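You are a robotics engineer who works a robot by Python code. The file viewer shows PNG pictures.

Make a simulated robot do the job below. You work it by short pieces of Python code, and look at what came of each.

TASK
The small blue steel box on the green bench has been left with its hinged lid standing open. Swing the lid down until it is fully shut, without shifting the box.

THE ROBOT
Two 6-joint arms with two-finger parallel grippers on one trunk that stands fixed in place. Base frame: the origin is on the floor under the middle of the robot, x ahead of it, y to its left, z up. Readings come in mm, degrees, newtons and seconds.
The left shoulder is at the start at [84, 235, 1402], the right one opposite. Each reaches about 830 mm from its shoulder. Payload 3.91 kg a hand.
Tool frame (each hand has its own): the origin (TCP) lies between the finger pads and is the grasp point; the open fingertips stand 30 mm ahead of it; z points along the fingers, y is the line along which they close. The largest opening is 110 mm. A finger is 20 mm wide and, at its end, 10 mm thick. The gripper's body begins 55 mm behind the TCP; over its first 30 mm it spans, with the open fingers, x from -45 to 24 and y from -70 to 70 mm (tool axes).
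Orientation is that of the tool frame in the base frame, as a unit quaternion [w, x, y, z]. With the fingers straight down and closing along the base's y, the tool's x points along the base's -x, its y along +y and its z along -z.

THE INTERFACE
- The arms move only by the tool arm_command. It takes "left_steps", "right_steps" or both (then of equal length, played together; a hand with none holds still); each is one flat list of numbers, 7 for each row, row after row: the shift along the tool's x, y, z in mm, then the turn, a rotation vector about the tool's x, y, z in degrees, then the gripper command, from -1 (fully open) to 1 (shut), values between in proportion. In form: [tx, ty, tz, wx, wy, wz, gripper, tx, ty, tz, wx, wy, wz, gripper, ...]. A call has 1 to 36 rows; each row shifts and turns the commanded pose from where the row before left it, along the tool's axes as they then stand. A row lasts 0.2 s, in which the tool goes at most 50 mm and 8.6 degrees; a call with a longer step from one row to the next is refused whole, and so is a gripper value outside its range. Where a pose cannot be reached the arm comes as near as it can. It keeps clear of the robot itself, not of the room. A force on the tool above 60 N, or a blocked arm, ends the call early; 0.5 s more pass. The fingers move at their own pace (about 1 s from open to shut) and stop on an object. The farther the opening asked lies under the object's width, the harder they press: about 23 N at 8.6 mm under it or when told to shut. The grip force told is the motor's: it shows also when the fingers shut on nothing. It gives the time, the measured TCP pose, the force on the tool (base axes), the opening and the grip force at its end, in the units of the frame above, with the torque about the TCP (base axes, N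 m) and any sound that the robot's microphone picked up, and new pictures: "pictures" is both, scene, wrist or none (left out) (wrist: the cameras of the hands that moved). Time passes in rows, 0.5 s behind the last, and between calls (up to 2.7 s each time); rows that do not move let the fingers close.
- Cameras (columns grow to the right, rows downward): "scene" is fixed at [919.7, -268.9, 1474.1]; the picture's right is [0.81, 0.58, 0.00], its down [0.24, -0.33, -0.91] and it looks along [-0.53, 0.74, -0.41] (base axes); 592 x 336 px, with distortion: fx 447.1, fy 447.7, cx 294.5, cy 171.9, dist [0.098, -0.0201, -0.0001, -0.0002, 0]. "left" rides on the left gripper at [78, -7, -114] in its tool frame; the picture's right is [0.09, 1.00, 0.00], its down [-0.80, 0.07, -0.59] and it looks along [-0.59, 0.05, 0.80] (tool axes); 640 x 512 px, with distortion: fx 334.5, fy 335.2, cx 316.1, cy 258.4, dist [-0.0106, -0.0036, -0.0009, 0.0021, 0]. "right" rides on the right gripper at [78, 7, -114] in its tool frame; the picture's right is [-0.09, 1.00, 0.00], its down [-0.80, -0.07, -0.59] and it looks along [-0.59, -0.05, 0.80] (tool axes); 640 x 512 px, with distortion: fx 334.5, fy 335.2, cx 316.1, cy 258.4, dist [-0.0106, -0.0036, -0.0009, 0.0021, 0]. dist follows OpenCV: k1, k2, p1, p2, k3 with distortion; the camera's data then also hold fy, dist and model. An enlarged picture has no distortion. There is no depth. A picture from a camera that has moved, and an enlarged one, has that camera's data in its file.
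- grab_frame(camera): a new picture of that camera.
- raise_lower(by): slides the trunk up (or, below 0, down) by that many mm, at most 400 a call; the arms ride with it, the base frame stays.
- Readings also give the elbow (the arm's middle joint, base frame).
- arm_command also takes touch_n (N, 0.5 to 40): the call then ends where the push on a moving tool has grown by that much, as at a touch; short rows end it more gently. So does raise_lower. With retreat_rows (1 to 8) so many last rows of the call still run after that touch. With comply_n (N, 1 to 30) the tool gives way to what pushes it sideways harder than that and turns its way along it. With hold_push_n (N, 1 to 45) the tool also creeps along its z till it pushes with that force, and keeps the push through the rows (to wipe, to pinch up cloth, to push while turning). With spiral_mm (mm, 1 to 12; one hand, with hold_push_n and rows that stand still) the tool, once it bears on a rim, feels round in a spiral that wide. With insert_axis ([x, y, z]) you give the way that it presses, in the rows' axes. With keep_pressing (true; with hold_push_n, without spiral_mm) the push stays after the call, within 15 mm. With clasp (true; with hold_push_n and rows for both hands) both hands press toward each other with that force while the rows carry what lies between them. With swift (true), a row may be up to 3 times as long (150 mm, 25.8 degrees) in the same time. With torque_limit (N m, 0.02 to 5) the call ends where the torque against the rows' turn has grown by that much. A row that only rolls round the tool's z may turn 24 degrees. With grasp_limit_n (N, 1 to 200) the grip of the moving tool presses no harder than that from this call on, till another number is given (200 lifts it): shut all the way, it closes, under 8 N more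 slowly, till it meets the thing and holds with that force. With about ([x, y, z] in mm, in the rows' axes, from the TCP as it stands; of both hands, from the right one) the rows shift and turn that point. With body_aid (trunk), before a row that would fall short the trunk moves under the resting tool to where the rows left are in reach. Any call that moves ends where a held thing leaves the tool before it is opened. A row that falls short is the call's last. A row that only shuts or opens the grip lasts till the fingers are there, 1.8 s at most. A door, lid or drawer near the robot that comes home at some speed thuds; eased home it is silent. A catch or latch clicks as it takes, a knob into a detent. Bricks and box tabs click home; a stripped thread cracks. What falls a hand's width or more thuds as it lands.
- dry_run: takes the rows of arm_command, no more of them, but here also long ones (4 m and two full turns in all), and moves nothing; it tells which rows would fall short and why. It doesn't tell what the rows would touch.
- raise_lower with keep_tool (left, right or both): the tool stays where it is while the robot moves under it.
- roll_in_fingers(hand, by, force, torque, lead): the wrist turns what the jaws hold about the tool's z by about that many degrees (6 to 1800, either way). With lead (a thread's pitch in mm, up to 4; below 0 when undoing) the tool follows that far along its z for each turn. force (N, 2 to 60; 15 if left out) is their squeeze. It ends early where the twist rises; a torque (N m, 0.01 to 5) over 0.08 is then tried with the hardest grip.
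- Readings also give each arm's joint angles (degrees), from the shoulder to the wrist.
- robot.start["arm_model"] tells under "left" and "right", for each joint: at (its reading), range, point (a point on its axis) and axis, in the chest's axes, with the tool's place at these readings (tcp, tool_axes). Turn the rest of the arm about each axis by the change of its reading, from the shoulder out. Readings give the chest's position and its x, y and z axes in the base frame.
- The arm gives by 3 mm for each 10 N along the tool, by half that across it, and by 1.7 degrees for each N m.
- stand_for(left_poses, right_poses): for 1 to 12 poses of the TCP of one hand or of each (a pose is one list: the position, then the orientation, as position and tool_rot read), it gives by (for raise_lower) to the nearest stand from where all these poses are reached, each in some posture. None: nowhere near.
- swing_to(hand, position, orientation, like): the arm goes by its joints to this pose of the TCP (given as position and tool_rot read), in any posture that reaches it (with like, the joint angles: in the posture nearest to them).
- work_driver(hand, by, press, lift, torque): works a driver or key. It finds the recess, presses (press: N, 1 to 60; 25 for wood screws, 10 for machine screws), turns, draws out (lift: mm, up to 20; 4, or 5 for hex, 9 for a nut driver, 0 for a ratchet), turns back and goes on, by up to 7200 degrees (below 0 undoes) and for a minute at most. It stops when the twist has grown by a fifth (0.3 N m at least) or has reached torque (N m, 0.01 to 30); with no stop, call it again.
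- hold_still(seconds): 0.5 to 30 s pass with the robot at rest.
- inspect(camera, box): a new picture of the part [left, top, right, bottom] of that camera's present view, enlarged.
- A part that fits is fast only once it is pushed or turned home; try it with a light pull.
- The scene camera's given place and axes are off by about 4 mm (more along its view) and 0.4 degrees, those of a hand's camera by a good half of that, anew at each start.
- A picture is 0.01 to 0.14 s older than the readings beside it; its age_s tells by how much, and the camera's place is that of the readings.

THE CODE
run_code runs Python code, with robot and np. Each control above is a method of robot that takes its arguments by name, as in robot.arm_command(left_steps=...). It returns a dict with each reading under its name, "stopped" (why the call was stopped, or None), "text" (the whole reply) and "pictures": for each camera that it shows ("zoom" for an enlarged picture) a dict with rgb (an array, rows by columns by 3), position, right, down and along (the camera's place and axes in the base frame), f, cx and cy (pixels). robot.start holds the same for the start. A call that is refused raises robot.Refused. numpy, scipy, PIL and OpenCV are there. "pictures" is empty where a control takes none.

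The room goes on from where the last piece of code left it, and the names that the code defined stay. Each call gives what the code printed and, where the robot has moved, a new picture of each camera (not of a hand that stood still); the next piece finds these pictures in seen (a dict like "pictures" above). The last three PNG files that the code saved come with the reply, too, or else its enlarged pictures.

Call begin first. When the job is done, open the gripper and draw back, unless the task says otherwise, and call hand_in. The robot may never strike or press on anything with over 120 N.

Request:
begin()

```text
The code runs in /workdir/runs/start0.
t: 0.0
left_position: [405.3, 426.7, 1146.2]
left_tool_rot: [0.0, 0.0, 1.0, -0.001]
left_wrist_force: [-0.9, 0.6, 0.1]
left_moment: [-0.01, 0.03, -0.02]
left_grip_width: 110.3
left_finger_force: 0.1
left_joint angles: [11.9, 58.9, 0.0, 116.6, 66.7, -113.7, 27.8]
left_elbow: [154.6, 532.5, 1231.6]
right_position: [596.3, 73.2, 1168.6]
right_tool_rot: [0.0, 0.001, 1.0, 0.0]
right_wrist_force: [0.6, -0.5, 0.1]
right_moment: [0.0, 0.01, -0.01]
right_grip_width: 110.0
right_finger_force: 0.0
right_joint angles: [62.5, -21.2, 0.0, 56.9, -3.7, -116.1, 29.6]
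right_elbow: [357.6, -64.1, 1251.3]
trunk travel left (down, up): [-897.0, 43.0]
chest position: [5.7, 3.1, 1402.2]
chest axes: [[1.0, 0.0, -0.004], [0.0, 1.0, -0.0027], [0.004, 0.0027, 1.0]]
at 0 s; pictures: scene, right, left
```

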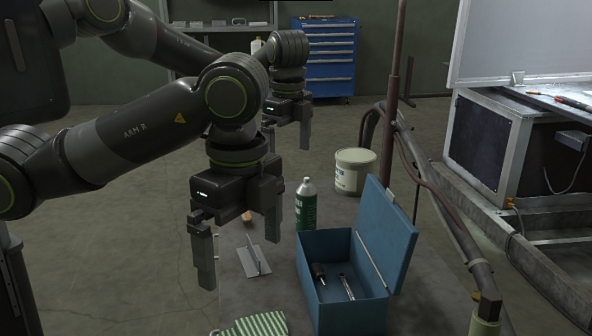

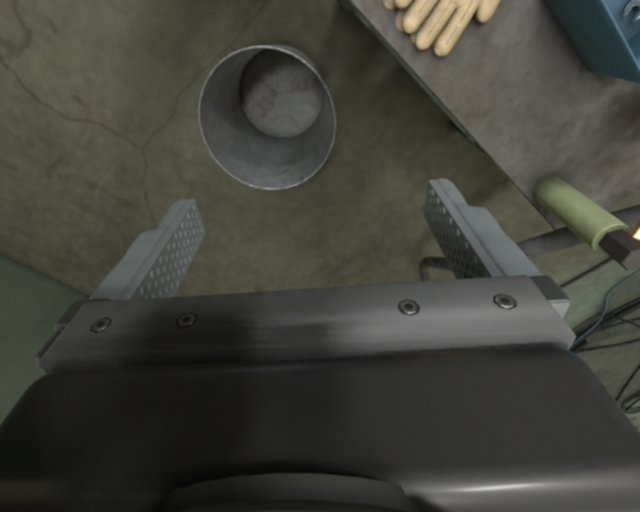

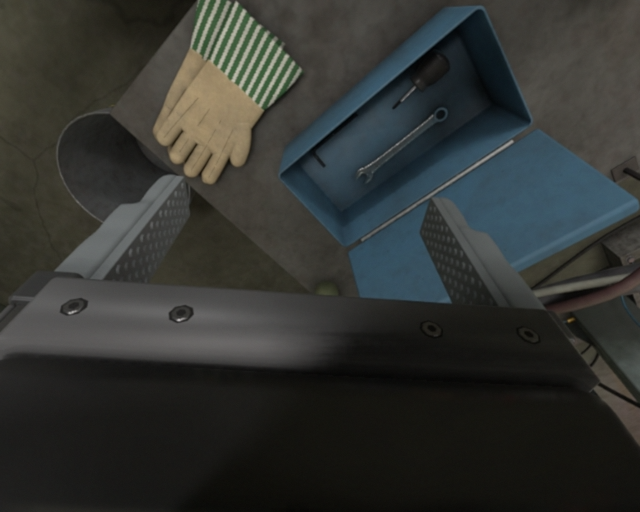

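```python
import numpy as np, cv2
from PIL import Image
print(robot.start.keys())
for k,v in robot.start['pictures'].items():
    print(k,{a:b for a,b in v.items() if a!='rgb'})
    Image.fromarray(v['rgb']).save(f's0_{k}.png')
z1=robot.inspect(camera='scene',box=[260,150,460,336])
print(z1['text'])
print({a:b for a,b in z1['pictures']['zoom'].items() if a!='rgb'}, z1['pictures']['zoom']['rgb'].shape)
Image.fromarray(z1['pictures']['zoom']['rgb']).save('z1.png')
z2=robot.inspect(camera='left',box=[260,0,640,320])
print({a:b for a,b in z2['pictures']['zoom'].items() if a!='rgb'}, z2['pictures']['zoom']['rgb'].shape)
Image.fromarray(z2['pictures']['zoom']['rgb']).save('z2.png')
print(robot.start['arm_model'])
```

```text
dict_keys(['stopped', 'text', 't', 'left_position', 'left_tool_rot', 'left_wrist_force', 'left_moment', 'left_grip_width', 'left_finger_force', 'left_joint angles', 'left_elbow', 'right_position', 'right_tool_rot', 'right_wrist_force', 'right_moment', 'right_grip_width', 'right_finger_force', 'right_joint angles', 'right_elbow', 'trunk travel left (down, up)', 'chest position', 'chest axes', 'pictures', 'arm_model'])
scene {'position': array([ 919.7, -268.9, 1474.1]), 'right': array([0.8123, 0.5832, 0.    ]), 'down': array([ 0.2405, -0.3349, -0.911 ]), 'along': array([-0.5313,  0.7401, -0.4123]), 'f': 447.1, 'cx': 294.5, 'cy': 171.9, 'fy': 447.7, 'dist': array([ 0.098 , -0.0201, -0.0001, -0.0002,  0.    ]), 'model': 'radial', 'age_s': 0.038}
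right {'position': array([ 517.6,   80. , 1282.7]), 'right': array([9.010e-02, 9.959e-01, 8.000e-04]), 'down': array([ 0.8009, -0.0729,  0.5944]), 'along': array([ 0.592 , -0.0529, -0.8042]), 'f': 334.5, 'cx': 316.1, 'cy': 258.4, 'fy': 335.2, 'dist': array([-0.0106, -0.0036, -0.0009,  0.0021,  0.    ]), 'model': 'radial', 'age_s': 0.02}
left {'position': array([ 328.6,  419.5, 1261.4]), 'right': array([-0.087 ,  0.9962, -0.001 ]), 'down': array([0.8016, 0.0705, 0.5938]), 'along': array([ 0.5916,  0.0508, -0.8046]), 'f': 334.5, 'cx': 316.1, 'cy': 258.4, 'fy': 335.2, 'dist': array([-0.0106, -0.0036, -0.0009,  0.0021,  0.    ]), 'model': 'radial', 'age_s': 0.046}
1.82 times; it has an f, cx and cy of its own
{'position': array([ 919.7, -268.9, 1474.1]), 'right': array([0.8123, 0.5832, 0.    ]), 'down': array([ 0.2405, -0.3349, -0.911 ]), 'along': array([-0.5313,  0.7401, -0.4123]), 'f': 814.6, 'cx': 178.5, 'cy': 39.8, 'age_s': 0.038} (335, 592, 3)
{'position': array([ 328.6,  419.5, 1261.4]), 'right': array([-0.087 ,  0.9962, -0.001 ]), 'down': array([0.8016, 0.0705, 0.5938]), 'along': array([ 0.5916,  0.0508, -0.8046]), 'f': 526.7, 'cx': 114.8, 'cy': 413.6, 'age_s': 0.046} (512, 640, 3)
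{'left': {'at': [11.85, 58.86, 0.0, 116.65, 66.68, -113.68, 27.78], 'range': [[-66.0, 170.0], [-23.0, 147.0], [0.0, 0.0], [2.0, 144.0], [-164.0, 164.0], [-115.0, 115.0], [-172.0, 172.0]], 'point': [[74.3, 161.3, 0.9], [77.9, 231.2, 1.5], [93.5, 320.8, -51.0], [149.4, 528.9, -169.3], [235.8, 503.9, -138.8], [395.0, 419.4, -58.9], [395.4, 419.6, -113.9]], 'axis': [[0.001, -0.9682, -0.25], [0.9779, -0.0513, 0.2028], [0.0, 0.0, 0.0], [0.1474, -0.5186, -0.8422], [-0.8075, 0.4286, -0.4053], [-0.4662, -0.8847, -0.0068], [-0.0067, -0.0042, 1.0]], 'slides': [False, False, False, False, False, False, False], 'tcp': [396.3, 420.2, -248.9], 'tool_axes': [[-1.0, 0.0001, -0.0067], [0.0001, 1.0, 0.0042], [0.0067, 0.0042, -1.0]]}, 'right': {'at': [62.54, -21.24, 0.0, 56.91, -3.69, -116.12, 29.62], 'range': [[-66.0, 170.0], [-23.0, 147.0], [0.0, 0.0], [2.0, 144.0], [-164.0, 164.0], [-115.0, 115.0], [-172.0, 172.0]], 'point': [[74.4, -168.7, 0.0], [89.7, -236.4, 9.0], [165.7, -186.9, -43.9], [352.2, -66.9, -149.9], [431.6, -20.5, -126.2], [585.1, 66.2, -37.9], [585.5, 66.4, -92.9]], 'axis': [[-0.001, -0.9696, 0.2448], [-0.4576, -0.2172, -0.8622], [0.0, 0.0, 0.0], [0.5163, -0.8544, -0.0587], [0.7786, 0.4397, 0.4477], [0.4922, -0.8705, -0.0012], [0.0066, 0.0051, -1.0]], 'slides': [False, False, False, False, False, False, False], 'tcp': [586.4, 67.1, -227.9], 'tool_axes': [[-1.0, 0.0023, -0.0066], [0.0022, 1.0, 0.0051], [0.0066, 0.0051, -1.0]]}}
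at 0 s; pictures: s0_left.png, z1.png, z2.png
```

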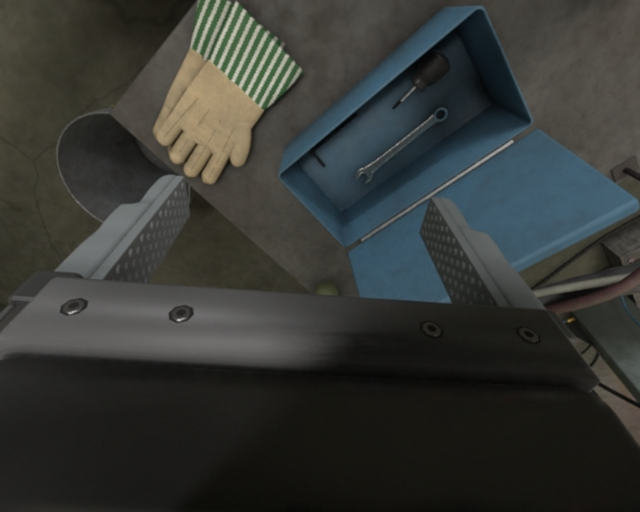

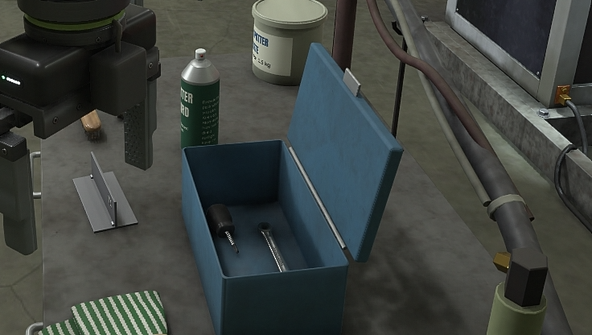

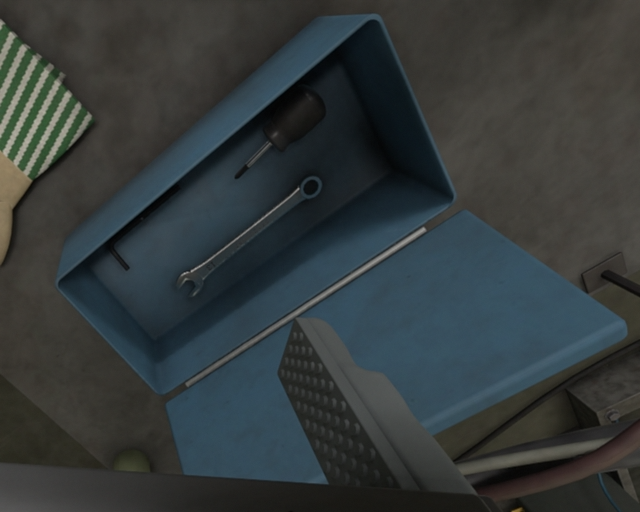

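```python
def ray(c,uv):
    u,v=uv
    if 'dist' in c and c['dist'] is not None:
        K=np.array([[c['f'],0,c['cx']],[0,c.get('fy',c['f']),c['cy']],[0,0,1]])
        x,y=cv2.undistortPoints(np.array([[[u,v]]],float),K,np.array(c['dist']))[0,0]
    else:
        x,y=(u-c['cx'])/c['f'],(v-c['cy'])/c['f']
    d=np.array(c['along'])+x*np.array(c['right'])+y*np.array(c['down'])
    return np.array(c['position'],float),d/np.linalg.norm(d)
def tri(*obs):
    A=np.zeros((3,3));b=np.zeros(3);R=[ray(c,uv) for c,uv in obs]
    for p,d in R:
        M=np.eye(3)-np.outer(d,d);A+=M;b+=M@p
    X=np.linalg.solve(A,b)
    return X,[round(float(np.linalg.norm(np.cross(X-p,d))),1) for p,d in R]
def proj(c,X):
    d=np.array(X,float)-c['position']
    x,y,z=d@c['right'],d@c['down'],d@c['along']
    if 'dist' in c:
        K=np.array([[c['f'],0,c['cx']],[0,c.get('fy',c['f']),c['cy']],[0,0,1]])
        return cv2.projectPoints(np.array([[x,y,z]]),np.zeros(3),np.zeros(3),K,np.array(c['dist']))[0][0,0]
    return np.array([c['cx']+c['f']*x/z,c['cy']+c['f']*y/z])
def onz(c,uv,z):
    p,d=ray(c,uv);return p+d*(z-p[2])/d[2]
np.set_printoptions(precision=1,suppress=True)
S=z1['pictures']['zoom'];L=z2['pictures']['zoom']
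pts={'ffar':((182,149),(378,15)),'fnear':((222,277),(57,285)),'bnear':((348,265),(163,394)),'bfar':((282,140),(454,199)),'hfar':((289,147),(426,230)),'hnear':((346,249),(187,385)),'lidfar':((313,42),(627,325))}
P={}
for k,(a,b) in pts.items():
    P[k],e=tri((S,a),(L,b));print(k,P[k],e)
for n,box in (('a',[285,165,425,305]),):
    z=robot.inspect(camera='scene',box=[330,165,440,305]);Image.fromarray(z['pictures']['zoom']['rgb']).save('z3.png');S2=z['pictures']['zoom']
    z=robot.inspect(camera='scene',box=[350,165,420,225]);Image.fromarray(z['pictures']['zoom']['rgb']).save('z4.png');S3=z['pictures']['zoom']
Image.fromarray(robot.start['pictures']['scene']['rgb']).resize((1480,840),Image.LANCZOS).save('sbig.png')
```

```text
ffar [306.9 595.8 812.6] [1.1, 1.1]
fnear [516.4 383.4 819.2] [1.2, 1.2]
bnear [626.6 494.2 815.6] [0.6, 0.6]
bfar [418.1 703.3 814.2] [0.4, 0.4]
hfar [441.2 686.1 820. ] [1.6, 1.6]
hnear [612.6 516.7 818.1] [0.0, 0.0]
lidfar [444.5 733.8 977.5] [1.2, 1.2]
at 0 s; pictures: z3.png, z4.png, sbig.png
```

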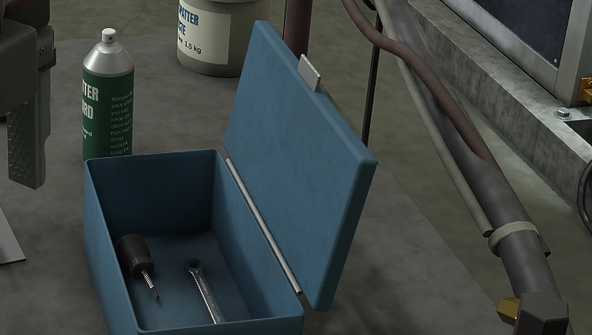

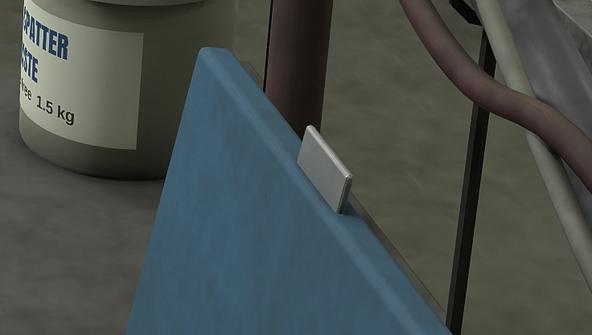

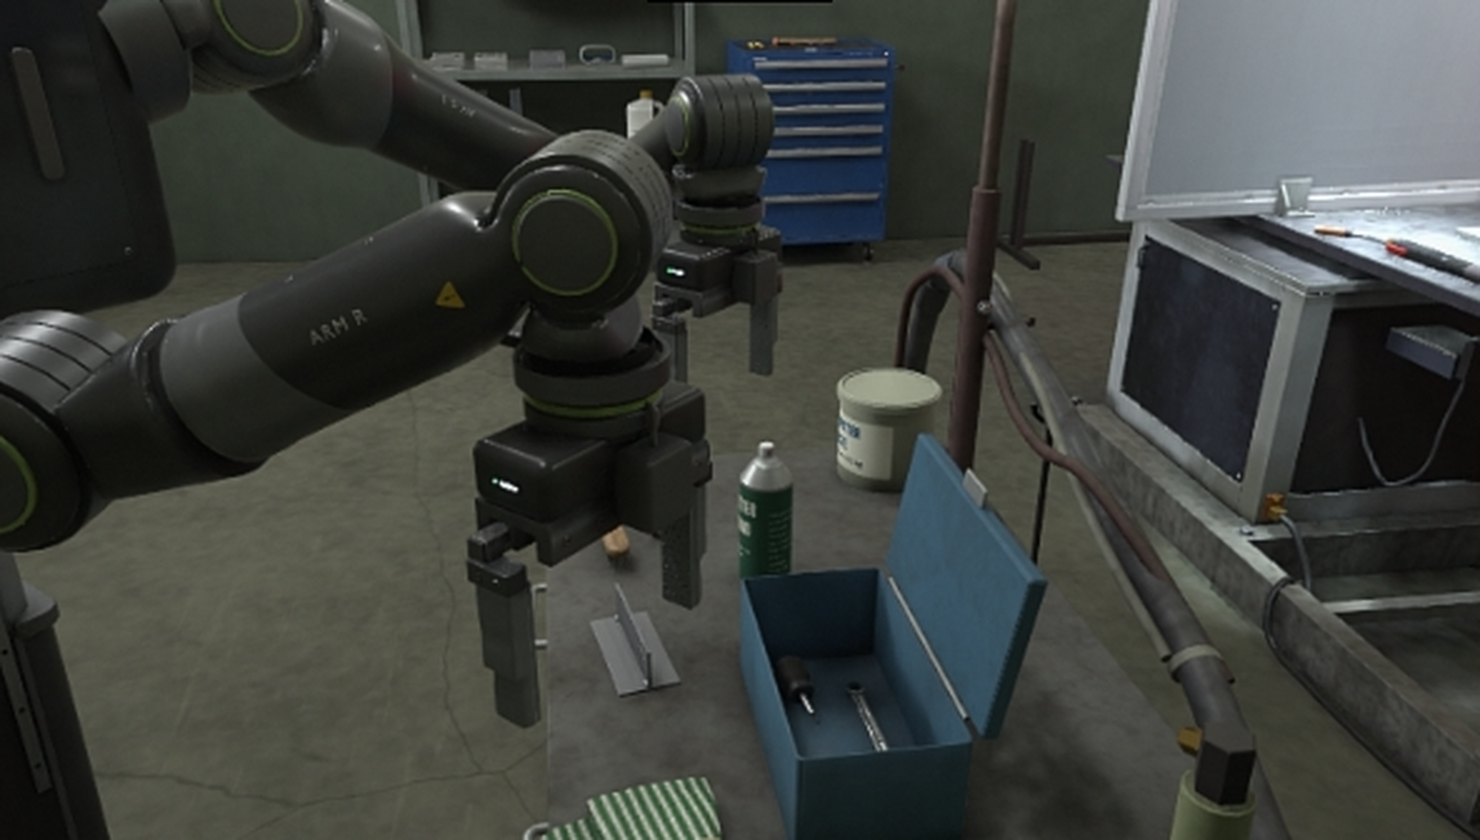

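```python
from scipy.spatial.transform import Rotation as Rot, Slerp
def q2R(q): return Rot.from_quat([q[1],q[2],q[3],q[0]]).as_matrix()
def R2q(R):
    x,y,z,w=Rot.from_matrix(R).as_quat();return [float(w),float(x),float(y),float(z)]
H=(P['hfar']+P['hnear'])/2
a=np.array([-1,1,0])/2**.5; f=np.array([-1,-1,0])/2**.5; up=np.array([0,0,1.])
def B(X): d=np.array(X)-H; return np.array([d@a,d@f,d[2]])
def W(b): return H+b[0]*a+b[1]*f+b[2]*up
for k in P: print(k,B(P[k]))
def rad(th): t=np.radians(th); return np.cos(t)*f+np.sin(t)*up
def Rtool(th,s=1):
    z=-rad(th);x=s*a;return np.c_[x,np.cross(z,x),z]
# tab from scene with lid plane assumed at 105 deg
def onplane(c,uv,p0,n):
    p,d=ray(c,uv);return p+d*((p0-p)@n)/(d@n)
S0=robot.start['pictures']['scene'];L0=robot.start['pictures']['left'];R0=robot.start['pictures']['right']
for uv in [(308,125),(350,175),(297,163),(339,213)]:
    print('tab',[B(onplane(S3,uv,W([aa,0,0]),a)) for aa in (-20,20)])
X,e=tri((S,(348,265)),(L,(163,394)))
print('table glove tip',tri((L0,(211,183)),(R0,(441,54))))
print('table corner',tri((L0,(110,110)),(R0,(345,0))))
for nm,uv in (('can base',(306,232)),('coupon',(260,274)),('tub',(355,193))):
    X=onz(S0,uv,700);print(nm,X,B(X))
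for s in (1,-1):
  for th0 in (105,95,85,75):
    poses=[list(H+195*rad(105))+R2q(Rtool(th0,s))]+[list(H+195*rad(t))+R2q(Rtool(t,s)) for t in (75,60,45,30,15,0)]
    r=robot.stand_for(left_poses=[[float(v) for v in p] for p in poses]);print(s,th0,r['text'])
```

```text
ffar [151.6 159.6  -6.4]
fnear [-146.7  161.6    0.2]
bnear [-146.4    5.3   -3.4]
bfar [149.    4.9  -4.8]
hfar [120.5   0.7   0.9]
hnear [-120.5   -0.7   -0.9]
lidfar [151.9 -35.4 158.5]
tab [array([-20. , -19.8, 200.1]), array([ 20. , -36.2, 179.2])]
tab [array([-20. , -40.2, 175.3]), array([ 20. , -57.5, 153.3])]
tab [array([-20. , -16.6, 182.9]), array([ 20. , -32.8, 161.2])]
tab [array([-20. , -37.1, 157.7]), array([ 20. , -54.3, 134.9])]
table glove tip (array([583.7, 256.9, 715.3]), [0.1, 0.1])
table corner (array([493.1, 113.8, 706.2]), [16.4, 16.4])
can base [227.  759.9 700. ] [ 324.2  100.1 -119. ]
coupon [245.5 505.8 700. ] [ 131.4  266.7 -119. ]
tub [ 221.9 1097.   700. ] [ 566.1 -134.7 -119. ]
1 105 by: None
1 95 by: None
1 85 by: -200.0
1 75 by: -200.0
-1 105 by: None
-1 95 by: None
-1 85 by: -200.0
-1 75 by: -200.0
at 0 s; pictures: scene
```

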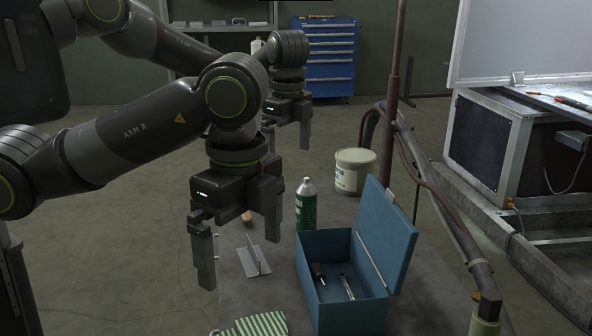

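```python
state={'last':robot.start}
def pose(hand='left'):
    r=state['last'];return np.array(r[hand+'_position'],float),q2R(r[hand+'_tool_rot'])
def g_of(w): return float(np.clip(1-2*w/110,-1,1))
def rows_through(p0,R0_,wps,step=25,ang=6):
    rows=[];p,R=p0.copy(),R0_.copy()
    for (p1,R1,g) in wps:
        rv=Rot.from_matrix(R.T@R1).as_rotvec()
        n=max(1,int(np.ceil(max(np.linalg.norm(p1-p)/step,np.degrees(np.linalg.norm(rv))/ang))))
        dp=(p1-p)/n;dR=Rot.from_rotvec(rv/n).as_matrix()
        for i in range(n):
            rows+=list(R.T@dp)+list(np.degrees(rv/n))+[g]
            p=p+dp;R=R@dR
    return [float(v) for v in rows]
def show(r,hand='left'):
    p=np.array(r[hand+'_position']);R=q2R(r[hand+'_tool_rot']);F=np.array(r[hand+'_wrist_force']);z=-R[:,2]
    print('t',r['t'],'stopped',r['stopped'],'B',B(p),'elev %.1f'%np.degrees(np.arctan2(z@up,z@f)),'F(a,f,z)',np.array([F@a,F@f,F[2]]),'w',r[hand+'_grip_width'],'gf',r[hand+'_finger_force'],'J',r[hand+'_joint angles'],'elbow',r[hand+'_elbow'])
    for l in r['text'].split('\n'):
        if not l.startswith(('left_','right_','t:','chest','trunk')): print('  >',l)
def go(wps,hand='left',step=25,ang=6,dry=False,**kw):
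    rows=rows_through(*pose(hand),wps,step,ang)
    if dry:
        r=robot.dry_run(**{hand+'_steps':rows});print(len(rows)//7,r['text']);return r
    r=robot.arm_command(**{hand+'_steps':rows},**kw);state['last']=r;show(r,hand);return r
wp=[(W([0,40,270]),Rtool(72),g_of(40))]
go(wp,dry=True)
```

```text
9 every row is in reach
at 0 s; pictures: scene
```

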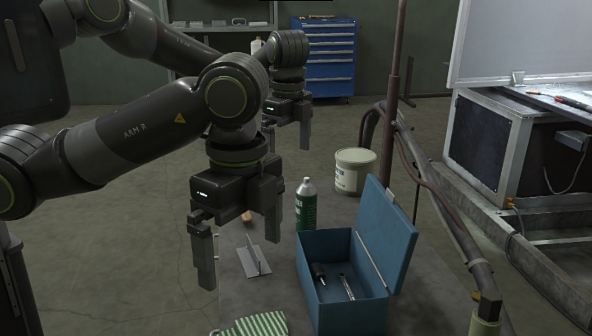

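```python
r=go(wp)
```

```text
t 2.9 stopped None B [ -0.5  40.4 273.1] elev 71.8 F(a,f,z) [-0.4  1.4  0.1] w 40.4 gf 0.0 J [14.0, 56.3, 0.0, 89.0, 42.9, -90.5, -44.1] elbow [168.3, 522.3, 1220.7]
  > left joints allow a turn about the tool's z of: [120.0, -210.0]
at 3 s; pictures: scene, left
```

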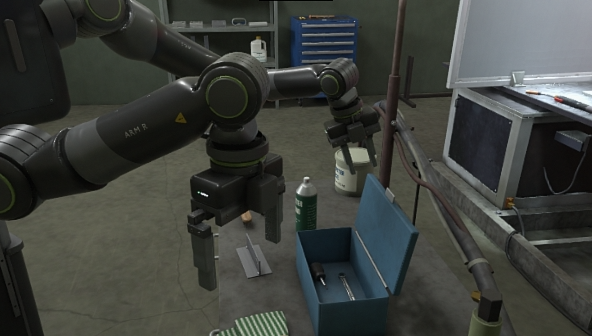

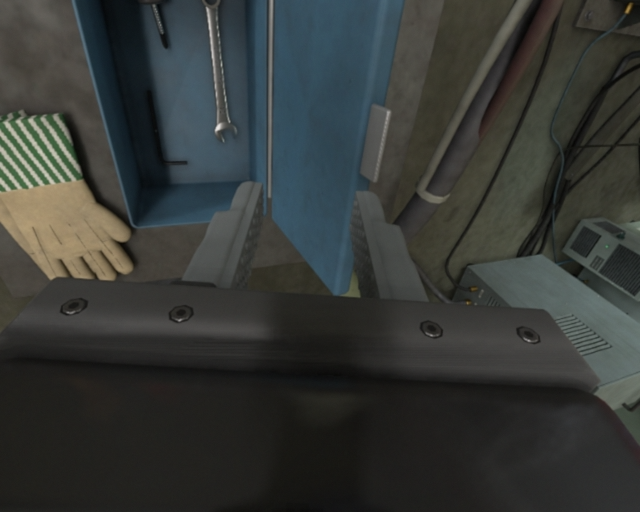

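```python
LA=seen['left']
z=robot.inspect(camera='left',box=[320,90,440,200]);LA1=z['pictures']['zoom'];Image.fromarray(LA1['rgb']).save('a1.png')
z=robot.inspect(camera='left',box=[110,130,370,310]);LA2=z['pictures']['zoom'];Image.fromarray(LA2['rgb']).save('a2.png')
r=robot.raise_lower(by=-200,keep_tool='left');state['last']=r;show(r);print(r['text'])
```

```text
t 6.6 stopped None B [ -1.1  40.8 273.5] elev 71.9 F(a,f,z) [-0.4 -0.1  0.1] w 40.4 gf 0.0 J [30.6, 72.1, 0.0, 93.2, 59.7, -109.5, -40.2] elbow [200.7, 557.9, 1133.6]
t: 6.6
left_position: [498.9, 571.8, 1092.5]
left_tool_rot: [0.059, 0.379, 0.912, 0.146]
left_wrist_force: [0.3, -0.2, 0.1]
left_moment: [0.02, 0.01, 0.0]
left_grip_width: 40.4
left_finger_force: 0.0
left_joint angles: [30.6, 72.1, 0.0, 93.2, 59.7, -109.5, -40.2]
left_elbow: [200.7, 557.9, 1133.6]
right_position: [596.0, 72.8, 968.7]
right_tool_rot: [0.0, 0.001, 1.0, -0.001]
right_wrist_force: [-0.2, 0.6, 0.8]
right_moment: [0.03, 0.02, 0.02]
right_grip_width: 110.0
right_finger_force: 0.1
right_joint angles: [62.4, -21.2, 0.0, 56.8, -3.8, -116.0, 29.6]
right_elbow: [355.7, -65.9, 1052.9]
trunk travel left (down, up): [-697.0, 243.0]
chest position: [4.7, 3.8, 1203.7]
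chest axes: [[1.0, 0.0, -0.0042], [0.0, 1.0, -0.003], [0.0042, 0.003, 1.0]]
at 7 s; pictures: scene, right, a1.png, a2.png
```

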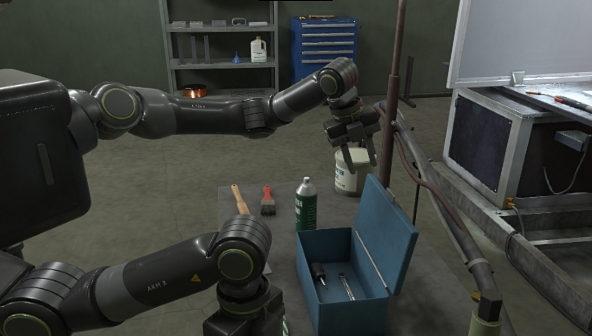

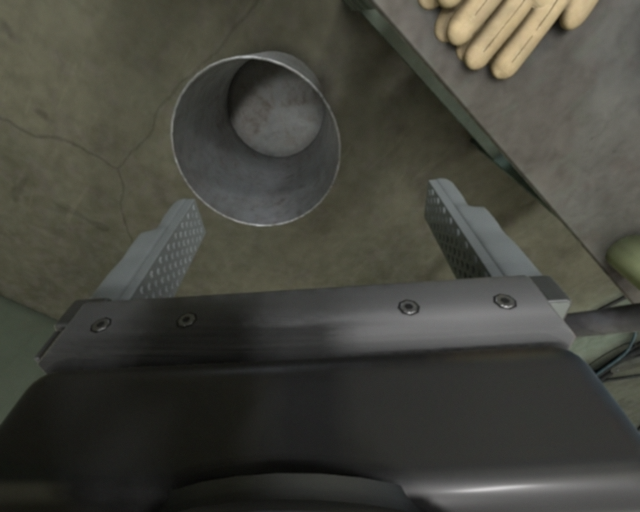

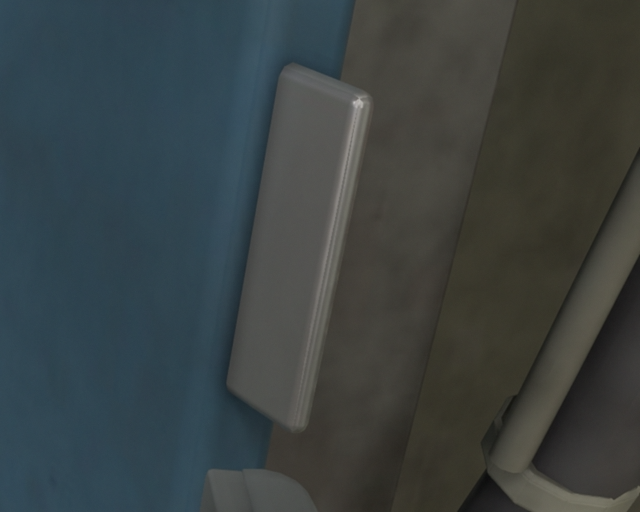

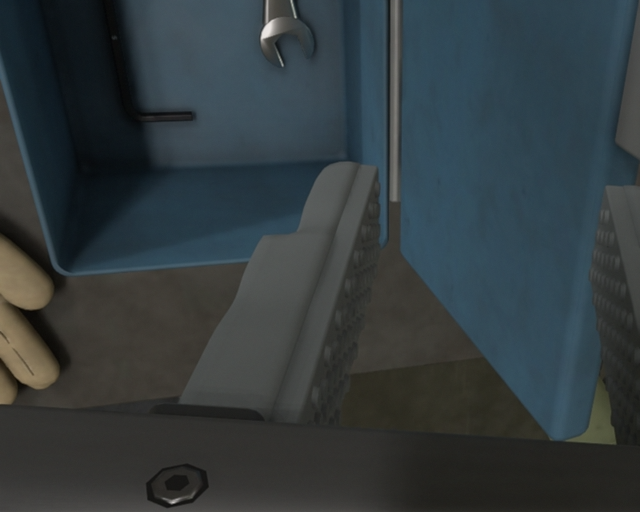

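```python
for nm,u,v in (('far tip',(361,98),(310,127)),('near tip',(297,428),(349,176)),('far base',(282,70),(297,163)),('near base',(228,388),(339,213))):
    X,e=tri((LA1,u),(S3,v));b=B(X);print(nm,b,e,'r %.1f th %.1f'%(np.hypot(b[1],b[2]),np.degrees(np.arctan2(b[2],b[1]))))
for nm,obs in (('hnear',[(LA2,(395,201)),(L,(187,385)),(S,(346,249))]),('fnear',[(LA2,(58,272)),(L,(57,285)),(S,(222,277))]),('bnear',[(LA2,(386,245)),(L,(163,394)),(S,(348,265))]),('lid near in top',[(LA2,(556,438)),(S2,(360,166))]),('lid near out top',[(LA2,(587,431)),(S2,(377,162))]),('lid near in bot',[(LA2,(402,252)),(S2,(311,309)),(L,(166,404))])):
    X,e=tri(*obs);print(nm,B(X),e)
    if len(obs)==3: print('    ',B(tri(obs[0],obs[1])[0]),B(tri(obs[0],obs[2])[0]))
# fingertips seen vs. known
p,R=pose()
for y in (-20.2,20.2):
    for x in (-10,10):
        print(y,x,proj(LA2,p+R@np.array([x,y,30])))
wp=[(W([0,-20,235]),Rtool(85),g_of(40)),(W([0,-36,200]),Rtool(88),g_of(40))]
go(wp,dry=True)
for e in (90,93,96,100):
    print(e);go([(W([0,-20,235]),Rtool(85),g_of(40)),(H+168*rad(102)+30*rad(e),Rtool(e),g_of(40))],dry=True)
```

```text
far tip [ 29.1 -40.1 173.1] [0.9, 0.9] r 177.6 th 103.1
near tip [-19.4 -39.5 174.2] [0.7, 0.7] r 178.7 th 102.8
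far base [ 28.9 -35.8 156.1] [0.6, 0.6] r 160.2 th 102.9
near base [-19.9 -36.  157.1] [1.3, 1.3] r 161.1 th 102.9
hnear [-118.4   -0.4   -3. ] [3.5, 2.7, 1.3]
     [-118.1    0.5   -2.6] [-116.6   -0.4   -4.5]
fnear [-144.1  162.1   -2.1] [4.0, 4.0, 0.2]
     [-143.   162.2    0. ] [-141.6  163.    -4.2]
bnear [-144.6    5.1   -5.4] [2.6, 2.5, 0.1]
     [-145.     4.8   -6.1] [-143.     5.2   -6.8]
lid near in top [-146.8  -31.2  153.4] [0.7, 0.7]
lid near out top [-145.5  -45.8  154.4] [0.7, 0.7]
lid near in bot [-146.1   -1.5    2.1] [3.0, 1.1, 3.6]
     [-143.9   -1.3    0. ] [-147.3   -3.    -0. ]
-20.2 -10 [404.1 280.3]
-20.2 10 [405.3 188.9]
20.2 -10 [603.  294.9]
20.2 10 [619.3 205.9]
5 every row is in reach
90
5 every row is in reach
93
5 every row is in reach
96
5 every row is in reach
100
6 every row is in reach
at 7 s; pictures: scene
```

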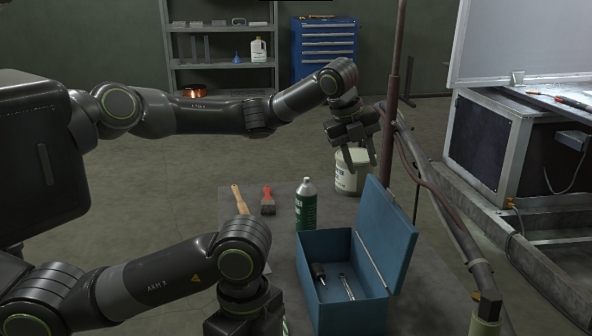

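```python
r=go([(H+2*a+196*rad(102.5)+30*rad(98),Rtool(98),g_of(30))],step=15,ang=4)
z=robot.inspect(camera='left',box=[240,110,400,240]);LB1=z['pictures']['zoom'];Image.fromarray(LB1['rgb']).save('b1.png')
z=robot.inspect(camera='scene',box=[350,150,440,220]);SB1=z['pictures']['zoom'];Image.fromarray(SB1['rgb']).save('b2.png')
LB=robot.grab_frame(camera='left')['pictures']['left'];poseB=pose()
```

```text
t 8.4 stopped None B [  1.6  -4.  243.8] elev 84.4 F(a,f,z) [ 0.1 -0.1 -0.4] w 30.8 gf 0.1 J [41.6, 63.5, 0.0, 69.3, 51.8, -114.9, -56.5] elbow [259.1, 530.0, 1123.4]
  > left hand out of reach, approached as far as the arm can: row 4 (row 4: joint 5 at its end (1 is at the shoulder); short by 6.0 mm and 2.0 degrees)
  > left joints allow a turn about the tool's z of: [110.0, -230.0]
at 8 s; pictures: scene, left, b1.png, b2.png
```

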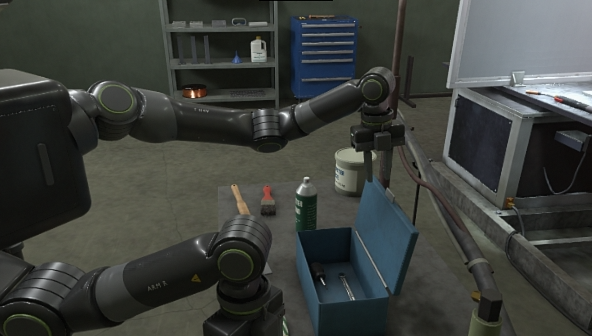

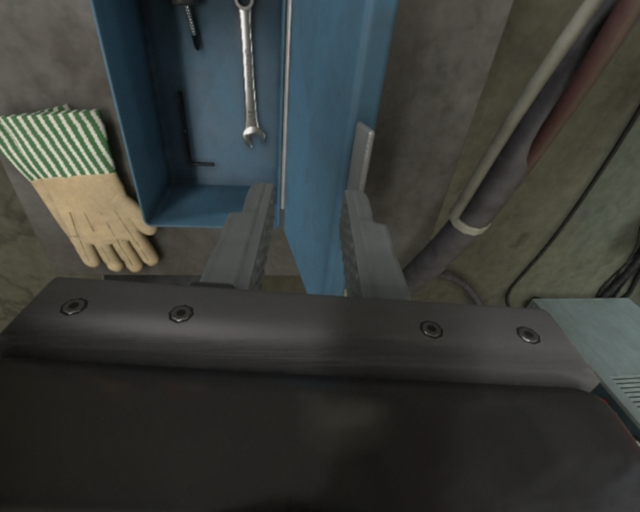

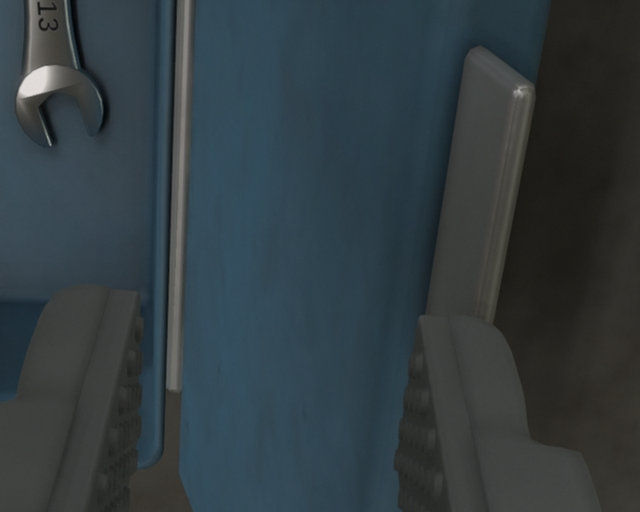

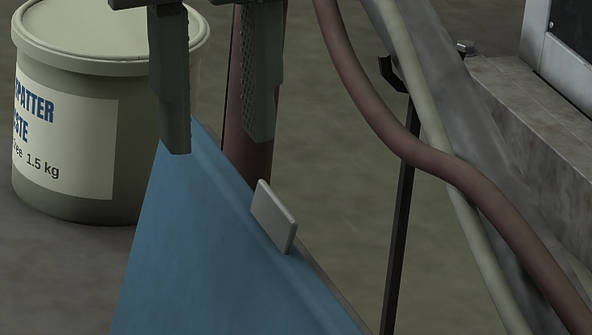

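```python
from scipy.optimize import least_squares
def adj(c,d):
    # d: translation(3) and rotvec deg(3) in camera axes
    M=np.c_[c['right'],c['down'],c['along']]
    M2=M@Rot.from_rotvec(np.radians(d[3:])).as_matrix()
    o=dict(c);o['position']=c['position']+M@d[:3];o['right'],o['down'],o['along']=M2.T;return o
obs={ 'ffar':[('s',S,(182,149)),('l',L,(378,15))],
 'fnear':[('s',S,(222,277)),('l',L,(57,285)),('l',LA2,(58,272)),('l',LB,(146,225))],
 'bnear':[('s',S,(348,265)),('l',L,(163,394)),('l',LA2,(386,245))],
 'bfar':[('s',S,(282,140)),('l',L,(454,199))],
 'hfar':[('s',S2,(228,160)),('l',L,(426,230))],
 'hnear':[('s',S2,(300,293)),('l',L,(187,385)),('l',LA2,(395,201)),('l',LB1,(174,390))],
 'tft':[('s',S3,(310,127)),('l',LA1,(361,98)),('l',LB1,(521,90)),('s',SB1,(261,181))],
 'tnt':[('s',S3,(349,176)),('l',LA1,(297,428)),('s',SB1,(295,224))],
 'tfb':[('s',S3,(297,163)),('l',LA1,(282,70)),('l',LB1,(468,52)),('s',SB1,(251,209))],
 'tnb':[('s',S3,(339,213)),('l',LA1,(228,388)),('s',SB1,(285,253))],
 'allen':[('l',L,(130,268)),('l',LA2,(193,117)),('l',LB,(214,164))],
}
pB,RB=poseB
def fk(x):
    dl=x[12];dz=x[13];hw=x[14]
    out=[]
    for cam,c,uv,pt in (('l',LB1,(138,292),(hw,-15.4-dl,30+dz)),('l',LB1,(420,317),(hw,15.4+dl,30+dz)),
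                        ('s',SB1,(190,152),(-hw,-15.4-dl,30+dz)),('s',SB1,(256,142),(-hw,15.4+dl,30+dz))):
        out.append((cam,c,uv,pB+RB@np.array(pt)))
    p0,R0_=np.array(robot.start['left_position']),q2R(robot.start['left_tool_rot'])
    for uv,s in (((184,177),-1),((433,197),1)):
        out.append(('l',L0,uv,p0+R0_@np.array([hw,s*(55.15+dl),30+dz])))
    return out
names=list(obs)
def res(x):
    D={'l':x[:6],'s':x[6:12]};r=[]
    r+=list(x[:3]/2.4)+list(x[3:6]/.25)+list(x[6:9]/np.array([4,4,6]))+list(x[9:12]/.4)+[x[12]/1.5,x[13]/1.,(x[14]-10)/1.]
    for i,n in enumerate(names):
        X=x[15+3*i:18+3*i]
        for cam,c,uv in obs[n]:
            c2=adj(c,D[cam]);dist=np.linalg.norm(X-c['position'])
            r+=list((proj(c2,X)-uv)*dist/c['f']/(0.8 if cam=='l' else 1.2))
    for cam,c,uv,X in fk(x):
        c2=adj(c,D[cam]);dist=np.linalg.norm(X-c['position'])
        r+=list((proj(c2,X)-uv)*dist/c['f']/(0.5 if cam=='l' else 1.2))
    return np.array(r)
x0=np.r_[np.zeros(14),10,np.concatenate([tri(*[(c,uv) for _,c,uv in obs[n]])[0] for n in names])]
sol=least_squares(res,x0,loss='soft_l1');x=sol.x
np.set_printoptions(precision=2,suppress=True)
print('cost',sol.cost,'hand',x[:6],'scene',x[6:12],x[12:15])
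Q={n:x[15+3*i:18+3*i] for i,n in enumerate(names)}
np.set_printoptions(precision=1,suppress=True)
for n in names: print(n,B(Q[n]))
print(res(x)[15:])
DL,DS=x[:6],x[6:12]
```

```text
cost 17.037774485250058 hand [ 3.22 -0.33  4.9   0.02  0.23 -0.01] scene [ 1.54 -0.18  7.12 -0.04  0.1  -0.26] [ 1.15  0.06 10.72]
ffar [153.  154.7  -7.5]
fnear [-143.1  156.6   -1.8]
bnear [-142.6    0.8   -4.9]
bfar [150.8   1.8  -5.8]
hfar [123.4  -5.8  -2.9]
hnear [-116.5   -3.6   -1.2]
tft [ 27.4 -42.2 174.7]
tnt [-19.7 -42.2 175. ]
tfb [ 27.5 -38.2 158.4]
tnb [-20.  -38.5 158.6]
allen [-110.5   90.7 -114.2]
[ 1.1 -0.2 -0.2 -0.3  1.  -0.1 -0.1 -1.5  1.2  2.9 -0.6 -0.9  0.2  0.1
  0.4 -0.1 -0.3  0.3 -1.3  0.6  0.3  0.4  0.5 -0.3 -0.2 -0.2 -0.4  0.2
  0.2 -0.1  0.3  1.6 -0.  -0.7 -0.2  0.2  0.1  1.1  0.2 -0.9 -0.1 -0.1
  0.1  0.4  0.   0.  -0.1 -0.3  0.  -0.4  0.2  0.8  0.1 -0.7 -0.4  0.5
 -0.7  0.   0.7  0.2 -0.3  0.5 -0.4  1.1 -0.1 -0.2 -0.1 -0.6 -1.6  1.
 -0.   0.5  0.2 -0.3  0.6 -0.6  1.  -0.7 -0.4 -0.6]
at 8 s; pictures: none, as the robot has not moved
```

```python
H=W([3.7,-4.5,-2.0])
for n in ('tft','tnt','tfb','tnb','fnear','ffar'):
    b=B(Q[n]);print(n,b,'r %.1f th %.1f'%(np.hypot(b[1],b[2]),np.degrees(np.arctan2(b[2],b[1]))))
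am=robot.start['arm_model']['left']
def FK(q,chest):
    Rt=np.eye(3);t=np.zeros(3);el=None
    for i in range(7):
        ax=np.array(am['axis'][i]);pt=np.array(am['point'][i])
        if i==3: el=Rt@pt+t
        if np.linalg.norm(ax)<.5: continue
        Ri=Rot.from_rotvec(ax/np.linalg.norm(ax)*np.radians(q[i]-am['at'][i])).as_matrix()
        t=Rt@(pt-Ri@pt)+t;Rt=Rt@Ri
    C=np.array(state['last']['chest axes']).T
    return chest+C@(Rt@np.array(am['tcp'])+t),C@Rt@np.array(am['tool_axes']).T,chest+C@el
ch=np.array(state['last']['chest position']);q0=np.array(state['last']['left_joint angles'])
print(FK(q0,ch)[0],pose()[0],FK(q0,ch)[2])
def IK(p,R,chest,q):
    def e(qq):
        p1,R1,_=FK(qq,chest);return np.r_[p1-p,200*Rot.from_matrix(R.T@R1).as_rotvec(),qq[2]]
    s=least_squares(e,q);return s.x,np.linalg.norm(s.fun)
for dz in (0,40,80):
    c=ch+[0,0,dz];print('dz',dz)
    for e in (90,94,98,102):
        for rr in (190,169):
            q,er=IK(H+rr*rad(102)+30*rad(e),Rtool(e),c,q0);print(' e',e,rr,q,round(er,1))
    q=q0
    for th in (90,75,60,45,30,15,2):
        q,er=IK(H+199*rad(th),Rtool(th),c,q);print(' th',th,q,round(er,1),FK(q,c)[2])
```

```text
tft [ 23.7 -37.7 176.7] r 180.7 th 102.1
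tnt [-23.4 -37.7 177. ] r 181.0 th 102.0
tfb [ 23.8 -33.7 160.4] r 163.9 th 101.9
tnb [-23.7 -34.  160.6] r 164.2 th 102.0
fnear [-146.8  161.1    0.2] r 161.1 th 0.1
ffar [149.3 159.2  -5.5] r 159.3 th -2.0
[ 522.9  602.5 1066.4] [ 528.6  605.4 1062.8] [ 257.8  529.7 1120.3]
dz 0
 e 90 190 [  54.3   57.    -0.    41.9   37.  -109.9  -72.4] 0.0
 e 90 169 [  50.8   56.6    0.    44.3   38.9 -108.6  -71. ] 0.0
 e 94 190 [  60.3   55.8   -0.    31.5   32.5 -109.6  -77. ] 0.0
 e 94 169 [  56.3   55.5   -0.    34.7   35.1 -108.9  -75.3] 0.0
 e 98 190 [  74.1   54.4   -0.     7.    21.9 -101.9  -85. ] 0.3
 e 98 169 [  65.    54.3    0.    19.3   28.5 -106.1  -81.3] 0.0
 e 102 190 [  73.9   54.5   -0.     7.    22.3 -103.6  -85. ] 11.3
 e 102 169 [  71.8   53.9    0.     7.    23.6 -102.4  -84.9] 8.3
 th 90 [  41.9   59.3    0.    60.3   48.2 -113.3  -61.5] 0.0 [ 271.2  516.  1103.5]
 th 75 [  22.2   67.1    0.    91.4   56.6 -102.3  -41.4] 0.0 [ 184.3  551.5 1091.1]
 th 60 [  6.3  71.4   0.  112.8  47.4 -90.7 -24.7] 0.0 [ 122.   566.  1095.3]
 th 45 [ -4.5  62.1  -0.  126.1  21.  -89.1 -18.5] 0.0 [  79.4  544.5 1038.9]
 th 30 [-13.3  40.9  -0.  128.8 -12.1 -79.6 -26.1] 0.0 [ 22.8 463.1 943.2]
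 th 15 [-20.1  22.7  -0.  119.8 -43.4 -55.9 -20.8] 0.0 [-27.  366.2 895.6]
 th 2 [-20.9  14.7   0.  104.5 -79.  -43.6   7.1] 0.0 [-33.3 319.7 881.7]
dz 40
 e 90 190 [  50.6   55.5    0.    41.4   37.9 -105.7  -72.2] 0.0
 e 90 169 [  47.7   54.9   -0.    43.1   39.2 -104.2  -71.2] 0.0
 e 94 190 [  56.7   54.5   -0.    30.7   33.8 -105.5  -76.9] 0.0
 e 94 169 [  53.4   53.9    0.    33.1   35.7 -104.4  -75.6] 0.0
 e 98 190 [ 70.   53.2   0.    7.   24.4 -98.3 -84.8] 1.0
 e 98 169 [  63.5   52.7   -0.    14.8   28.6 -100.4  -82.4] 0.0
 e 102 190 [  69.8   53.3   -0.     7.    24.7 -100.   -84.8] 12.1
 e 102 169 [ 67.8  52.6   0.    7.   26.  -98.6 -84.7] 10.0
 th 90 [  38.5   57.4   -0.    59.5   47.6 -108.9  -61.9] 0.0 [ 265.   512.2 1124.6]
 th 75 [ 19.1  63.8   0.   90.5  53.1 -98.8 -42.4] 0.0 [ 178.2  544.1 1108.2]
 th 60 [  4.2  65.2   0.  111.   40.9 -89.1 -27.3] 0.0 [ 116.7  552.2 1098.7]
 th 45 [ -6.3  54.2  -0.  122.7  14.  -85.6 -23.2] 0.0 [  67.7  518.9 1038.2]
 th 30 [-14.9  34.7   0.  123.2 -17.2 -72.1 -27.4] 0.0 [  9.9 432.8 962.2]
 th 15 [-20.3  19.4   0.  112.5 -49.7 -49.7 -15.3] 0.0 [-28.7 347.2 928.7]
 th 2 [-19.5  13.    0.   95.7 -88.5 -42.5  17.7] 0.0 [-24.2 310.3 916.5]
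dz 80
 e 90 190 [  48.    53.7    0.    39.4   37.9 -101.   -72.8] 0.0
 e 90 169 [ 45.6  53.    0.   40.4  38.7 -99.3 -72.1] 0.0
 e 94 190 [  54.6   52.8    0.    27.7   34.  -100.4  -77.8] 0.0
 e 94 169 [ 51.8  52.    0.   29.2  35.3 -99.  -76.9] 0.0
 e 98 190 [ 66.   51.9   0.    7.   26.6 -94.3 -84.7] 3.5
 e 98 169 [ 64.   51.1  -0.    7.   27.8 -92.6 -84.6] 2.3
 e 102 190 [ 65.9  51.9   0.    7.   27.  -96.  -84.7] 14.6
 e 102 169 [ 63.9  51.2   0.    7.   28.1 -94.4 -84.6] 13.4
 th 90 [  36.    55.2   -0.    57.6   46.3 -104.4  -62.9] 0.0 [ 261.3  506.1 1147.1]
 th 75 [ 16.7  60.    0.   88.8  49.1 -95.3 -43.9] 0.0 [ 173.6  534.1 1124.8]
 th 60 [  2.5  59.1   0.  108.4  34.9 -86.7 -30.3] 0.0 [ 110.9  535.1 1104.8]
 th 45 [ -7.8  47.2   0.  118.4   8.1 -80.8 -27. ] 0.0 [  57.1  492.  1046.1]
 th 30 [-15.8  29.7   0.  117.  -21.8 -64.7 -27.1] 0.0 [  2.  406.4 987.3]
 th 15 [-19.6  16.8  -0.  104.5 -57.1 -44.7  -8. ] 0.0 [-25.3 332.5 962.8]
 th 2 [-17.2  11.7  -0.   86.  -97.9 -43.   28.7] 0.0 [-10.3 303.5 951.2]
at 8 s; pictures: none, as the robot has not moved
```

```python
r=robot.raise_lower(by=40);state['last']=r;show(r)
wp=[(H+192*rad(102)+30*rad(94),Rtool(94),g_of(24))]
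d=go(wp,step=12,ang=2.5,dry=True)
if 'every row is in reach' in d['text']:
    r=go(wp,step=12,ang=2.5,touch_n=6)
def look(tag,box=(240,110,400,240),sb=None):
    z=robot.inspect(camera='left',box=list(box));c=z['pictures']['zoom'];Image.fromarray(c['rgb']).save(tag+'_l.png')
    p,R=pose();b=B(p+30*R[:,2]);print('tip',b,'r %.1f th %.1f'%(np.hypot(b[1],b[2]),np.degrees(np.arctan2(b[2],b[1]))))
    u,v=proj(adj(S0,DS),p+30*R[:,2])
    if sb is None: sb=[u-50,v-30,u+50,v+30]
    z=robot.inspect(camera='scene',box=[int(t) for t in sb]);s=z['pictures']['zoom'];Image.fromarray(s['rgb']).save(tag+'_s.png')
    return c,s
LC,SC=look('c')
```

```text
t 9.5 stopped None B [ -2.4  -0.1 284.3] elev 84.5 F(a,f,z) [-0.  -0.6 -1.1] w 30.8 gf 0.1 J [41.9, 63.4, 0.0, 69.1, 51.7, -115.2, -56.6] elbow [259.4, 529.9, 1161.9]
7 every row is in reach
t 13.7 stopped None B [  1.7 -41.1 221. ] elev 94.3 F(a,f,z) [1.1 0.  0.1] w 23.5 gf 0.0 J [54.4, 55.6, 0.0, 36.3, 36.5, -108.6, -74.6] elbow [318.6, 491.6, 1174.6]
  > left joints allow a turn about the tool's z of: [90.0, -240.0]
tip [  1.6 -38.9 191.1] r 195.0 th 101.5
at 14 s; pictures: scene, right, left, c_l.png, c_s.png
```

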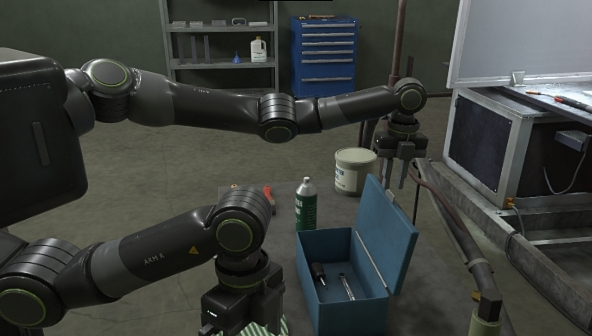

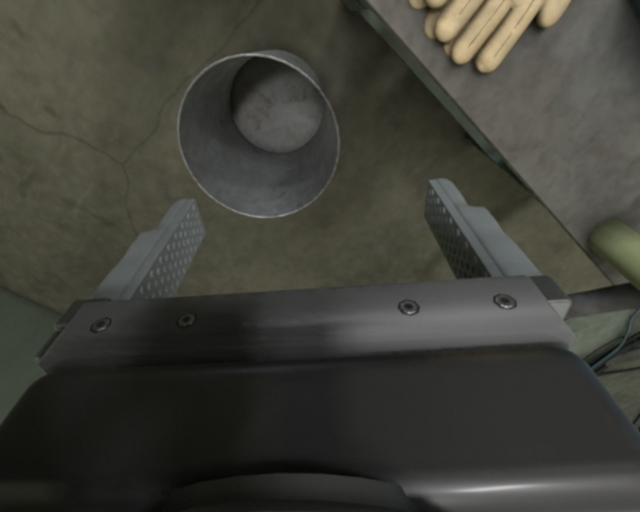

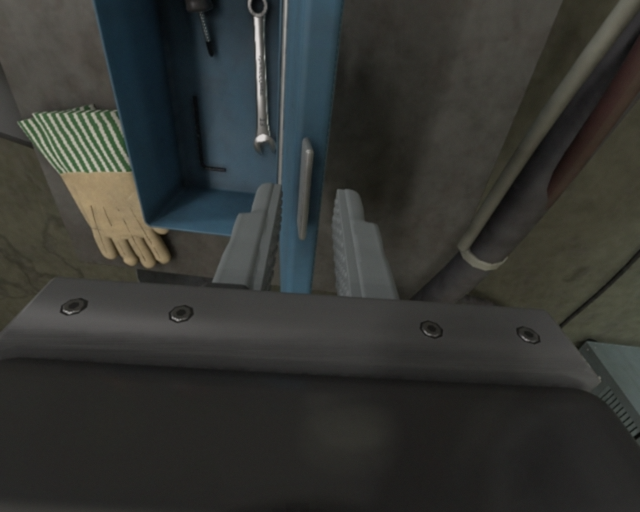

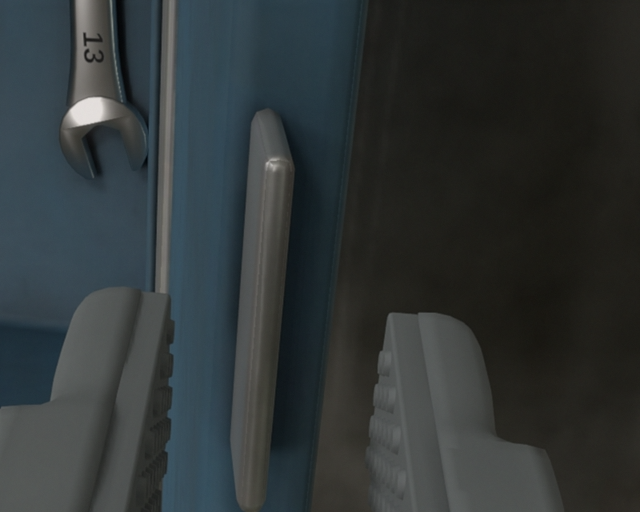

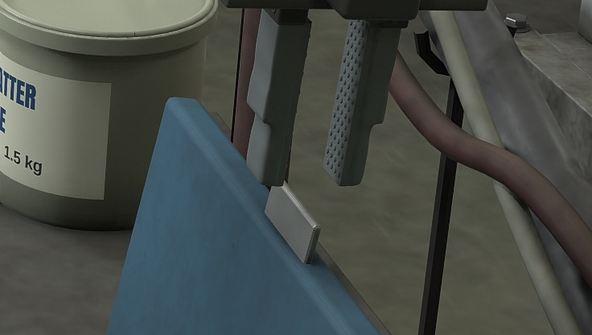

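```python
Lc=adj(LC,DL)
for n in ('tft','tnt','tfb'): print(n,proj(Lc,Q[n]))
r=go([(H+170*rad(102)+30*rad(94),Rtool(94),g_of(24))],step=5,ang=2.5,touch_n=4)
LD,SD=look('d')
```

```text
tft [273. 160.]
tnt [246.4 499. ]
tfb [253.1 113.8]
t 15.2 stopped None B [ -1.9 -37.8 195.7] elev 93.9 F(a,f,z) [ 0.8 -0.1  0.9] w 23.5 gf 0.0 J [51.0, 54.5, 0.0, 38.4, 37.5, -106.6, -73.1] elbow [312.5, 490.9, 1157.4]
  > left joints allow a turn about the tool's z of: [90.0, -240.0]
tip [ -1.7 -35.8 165.7] r 169.6 th 102.2
at 15 s; pictures: scene, left, d_l.png, d_s.png
```

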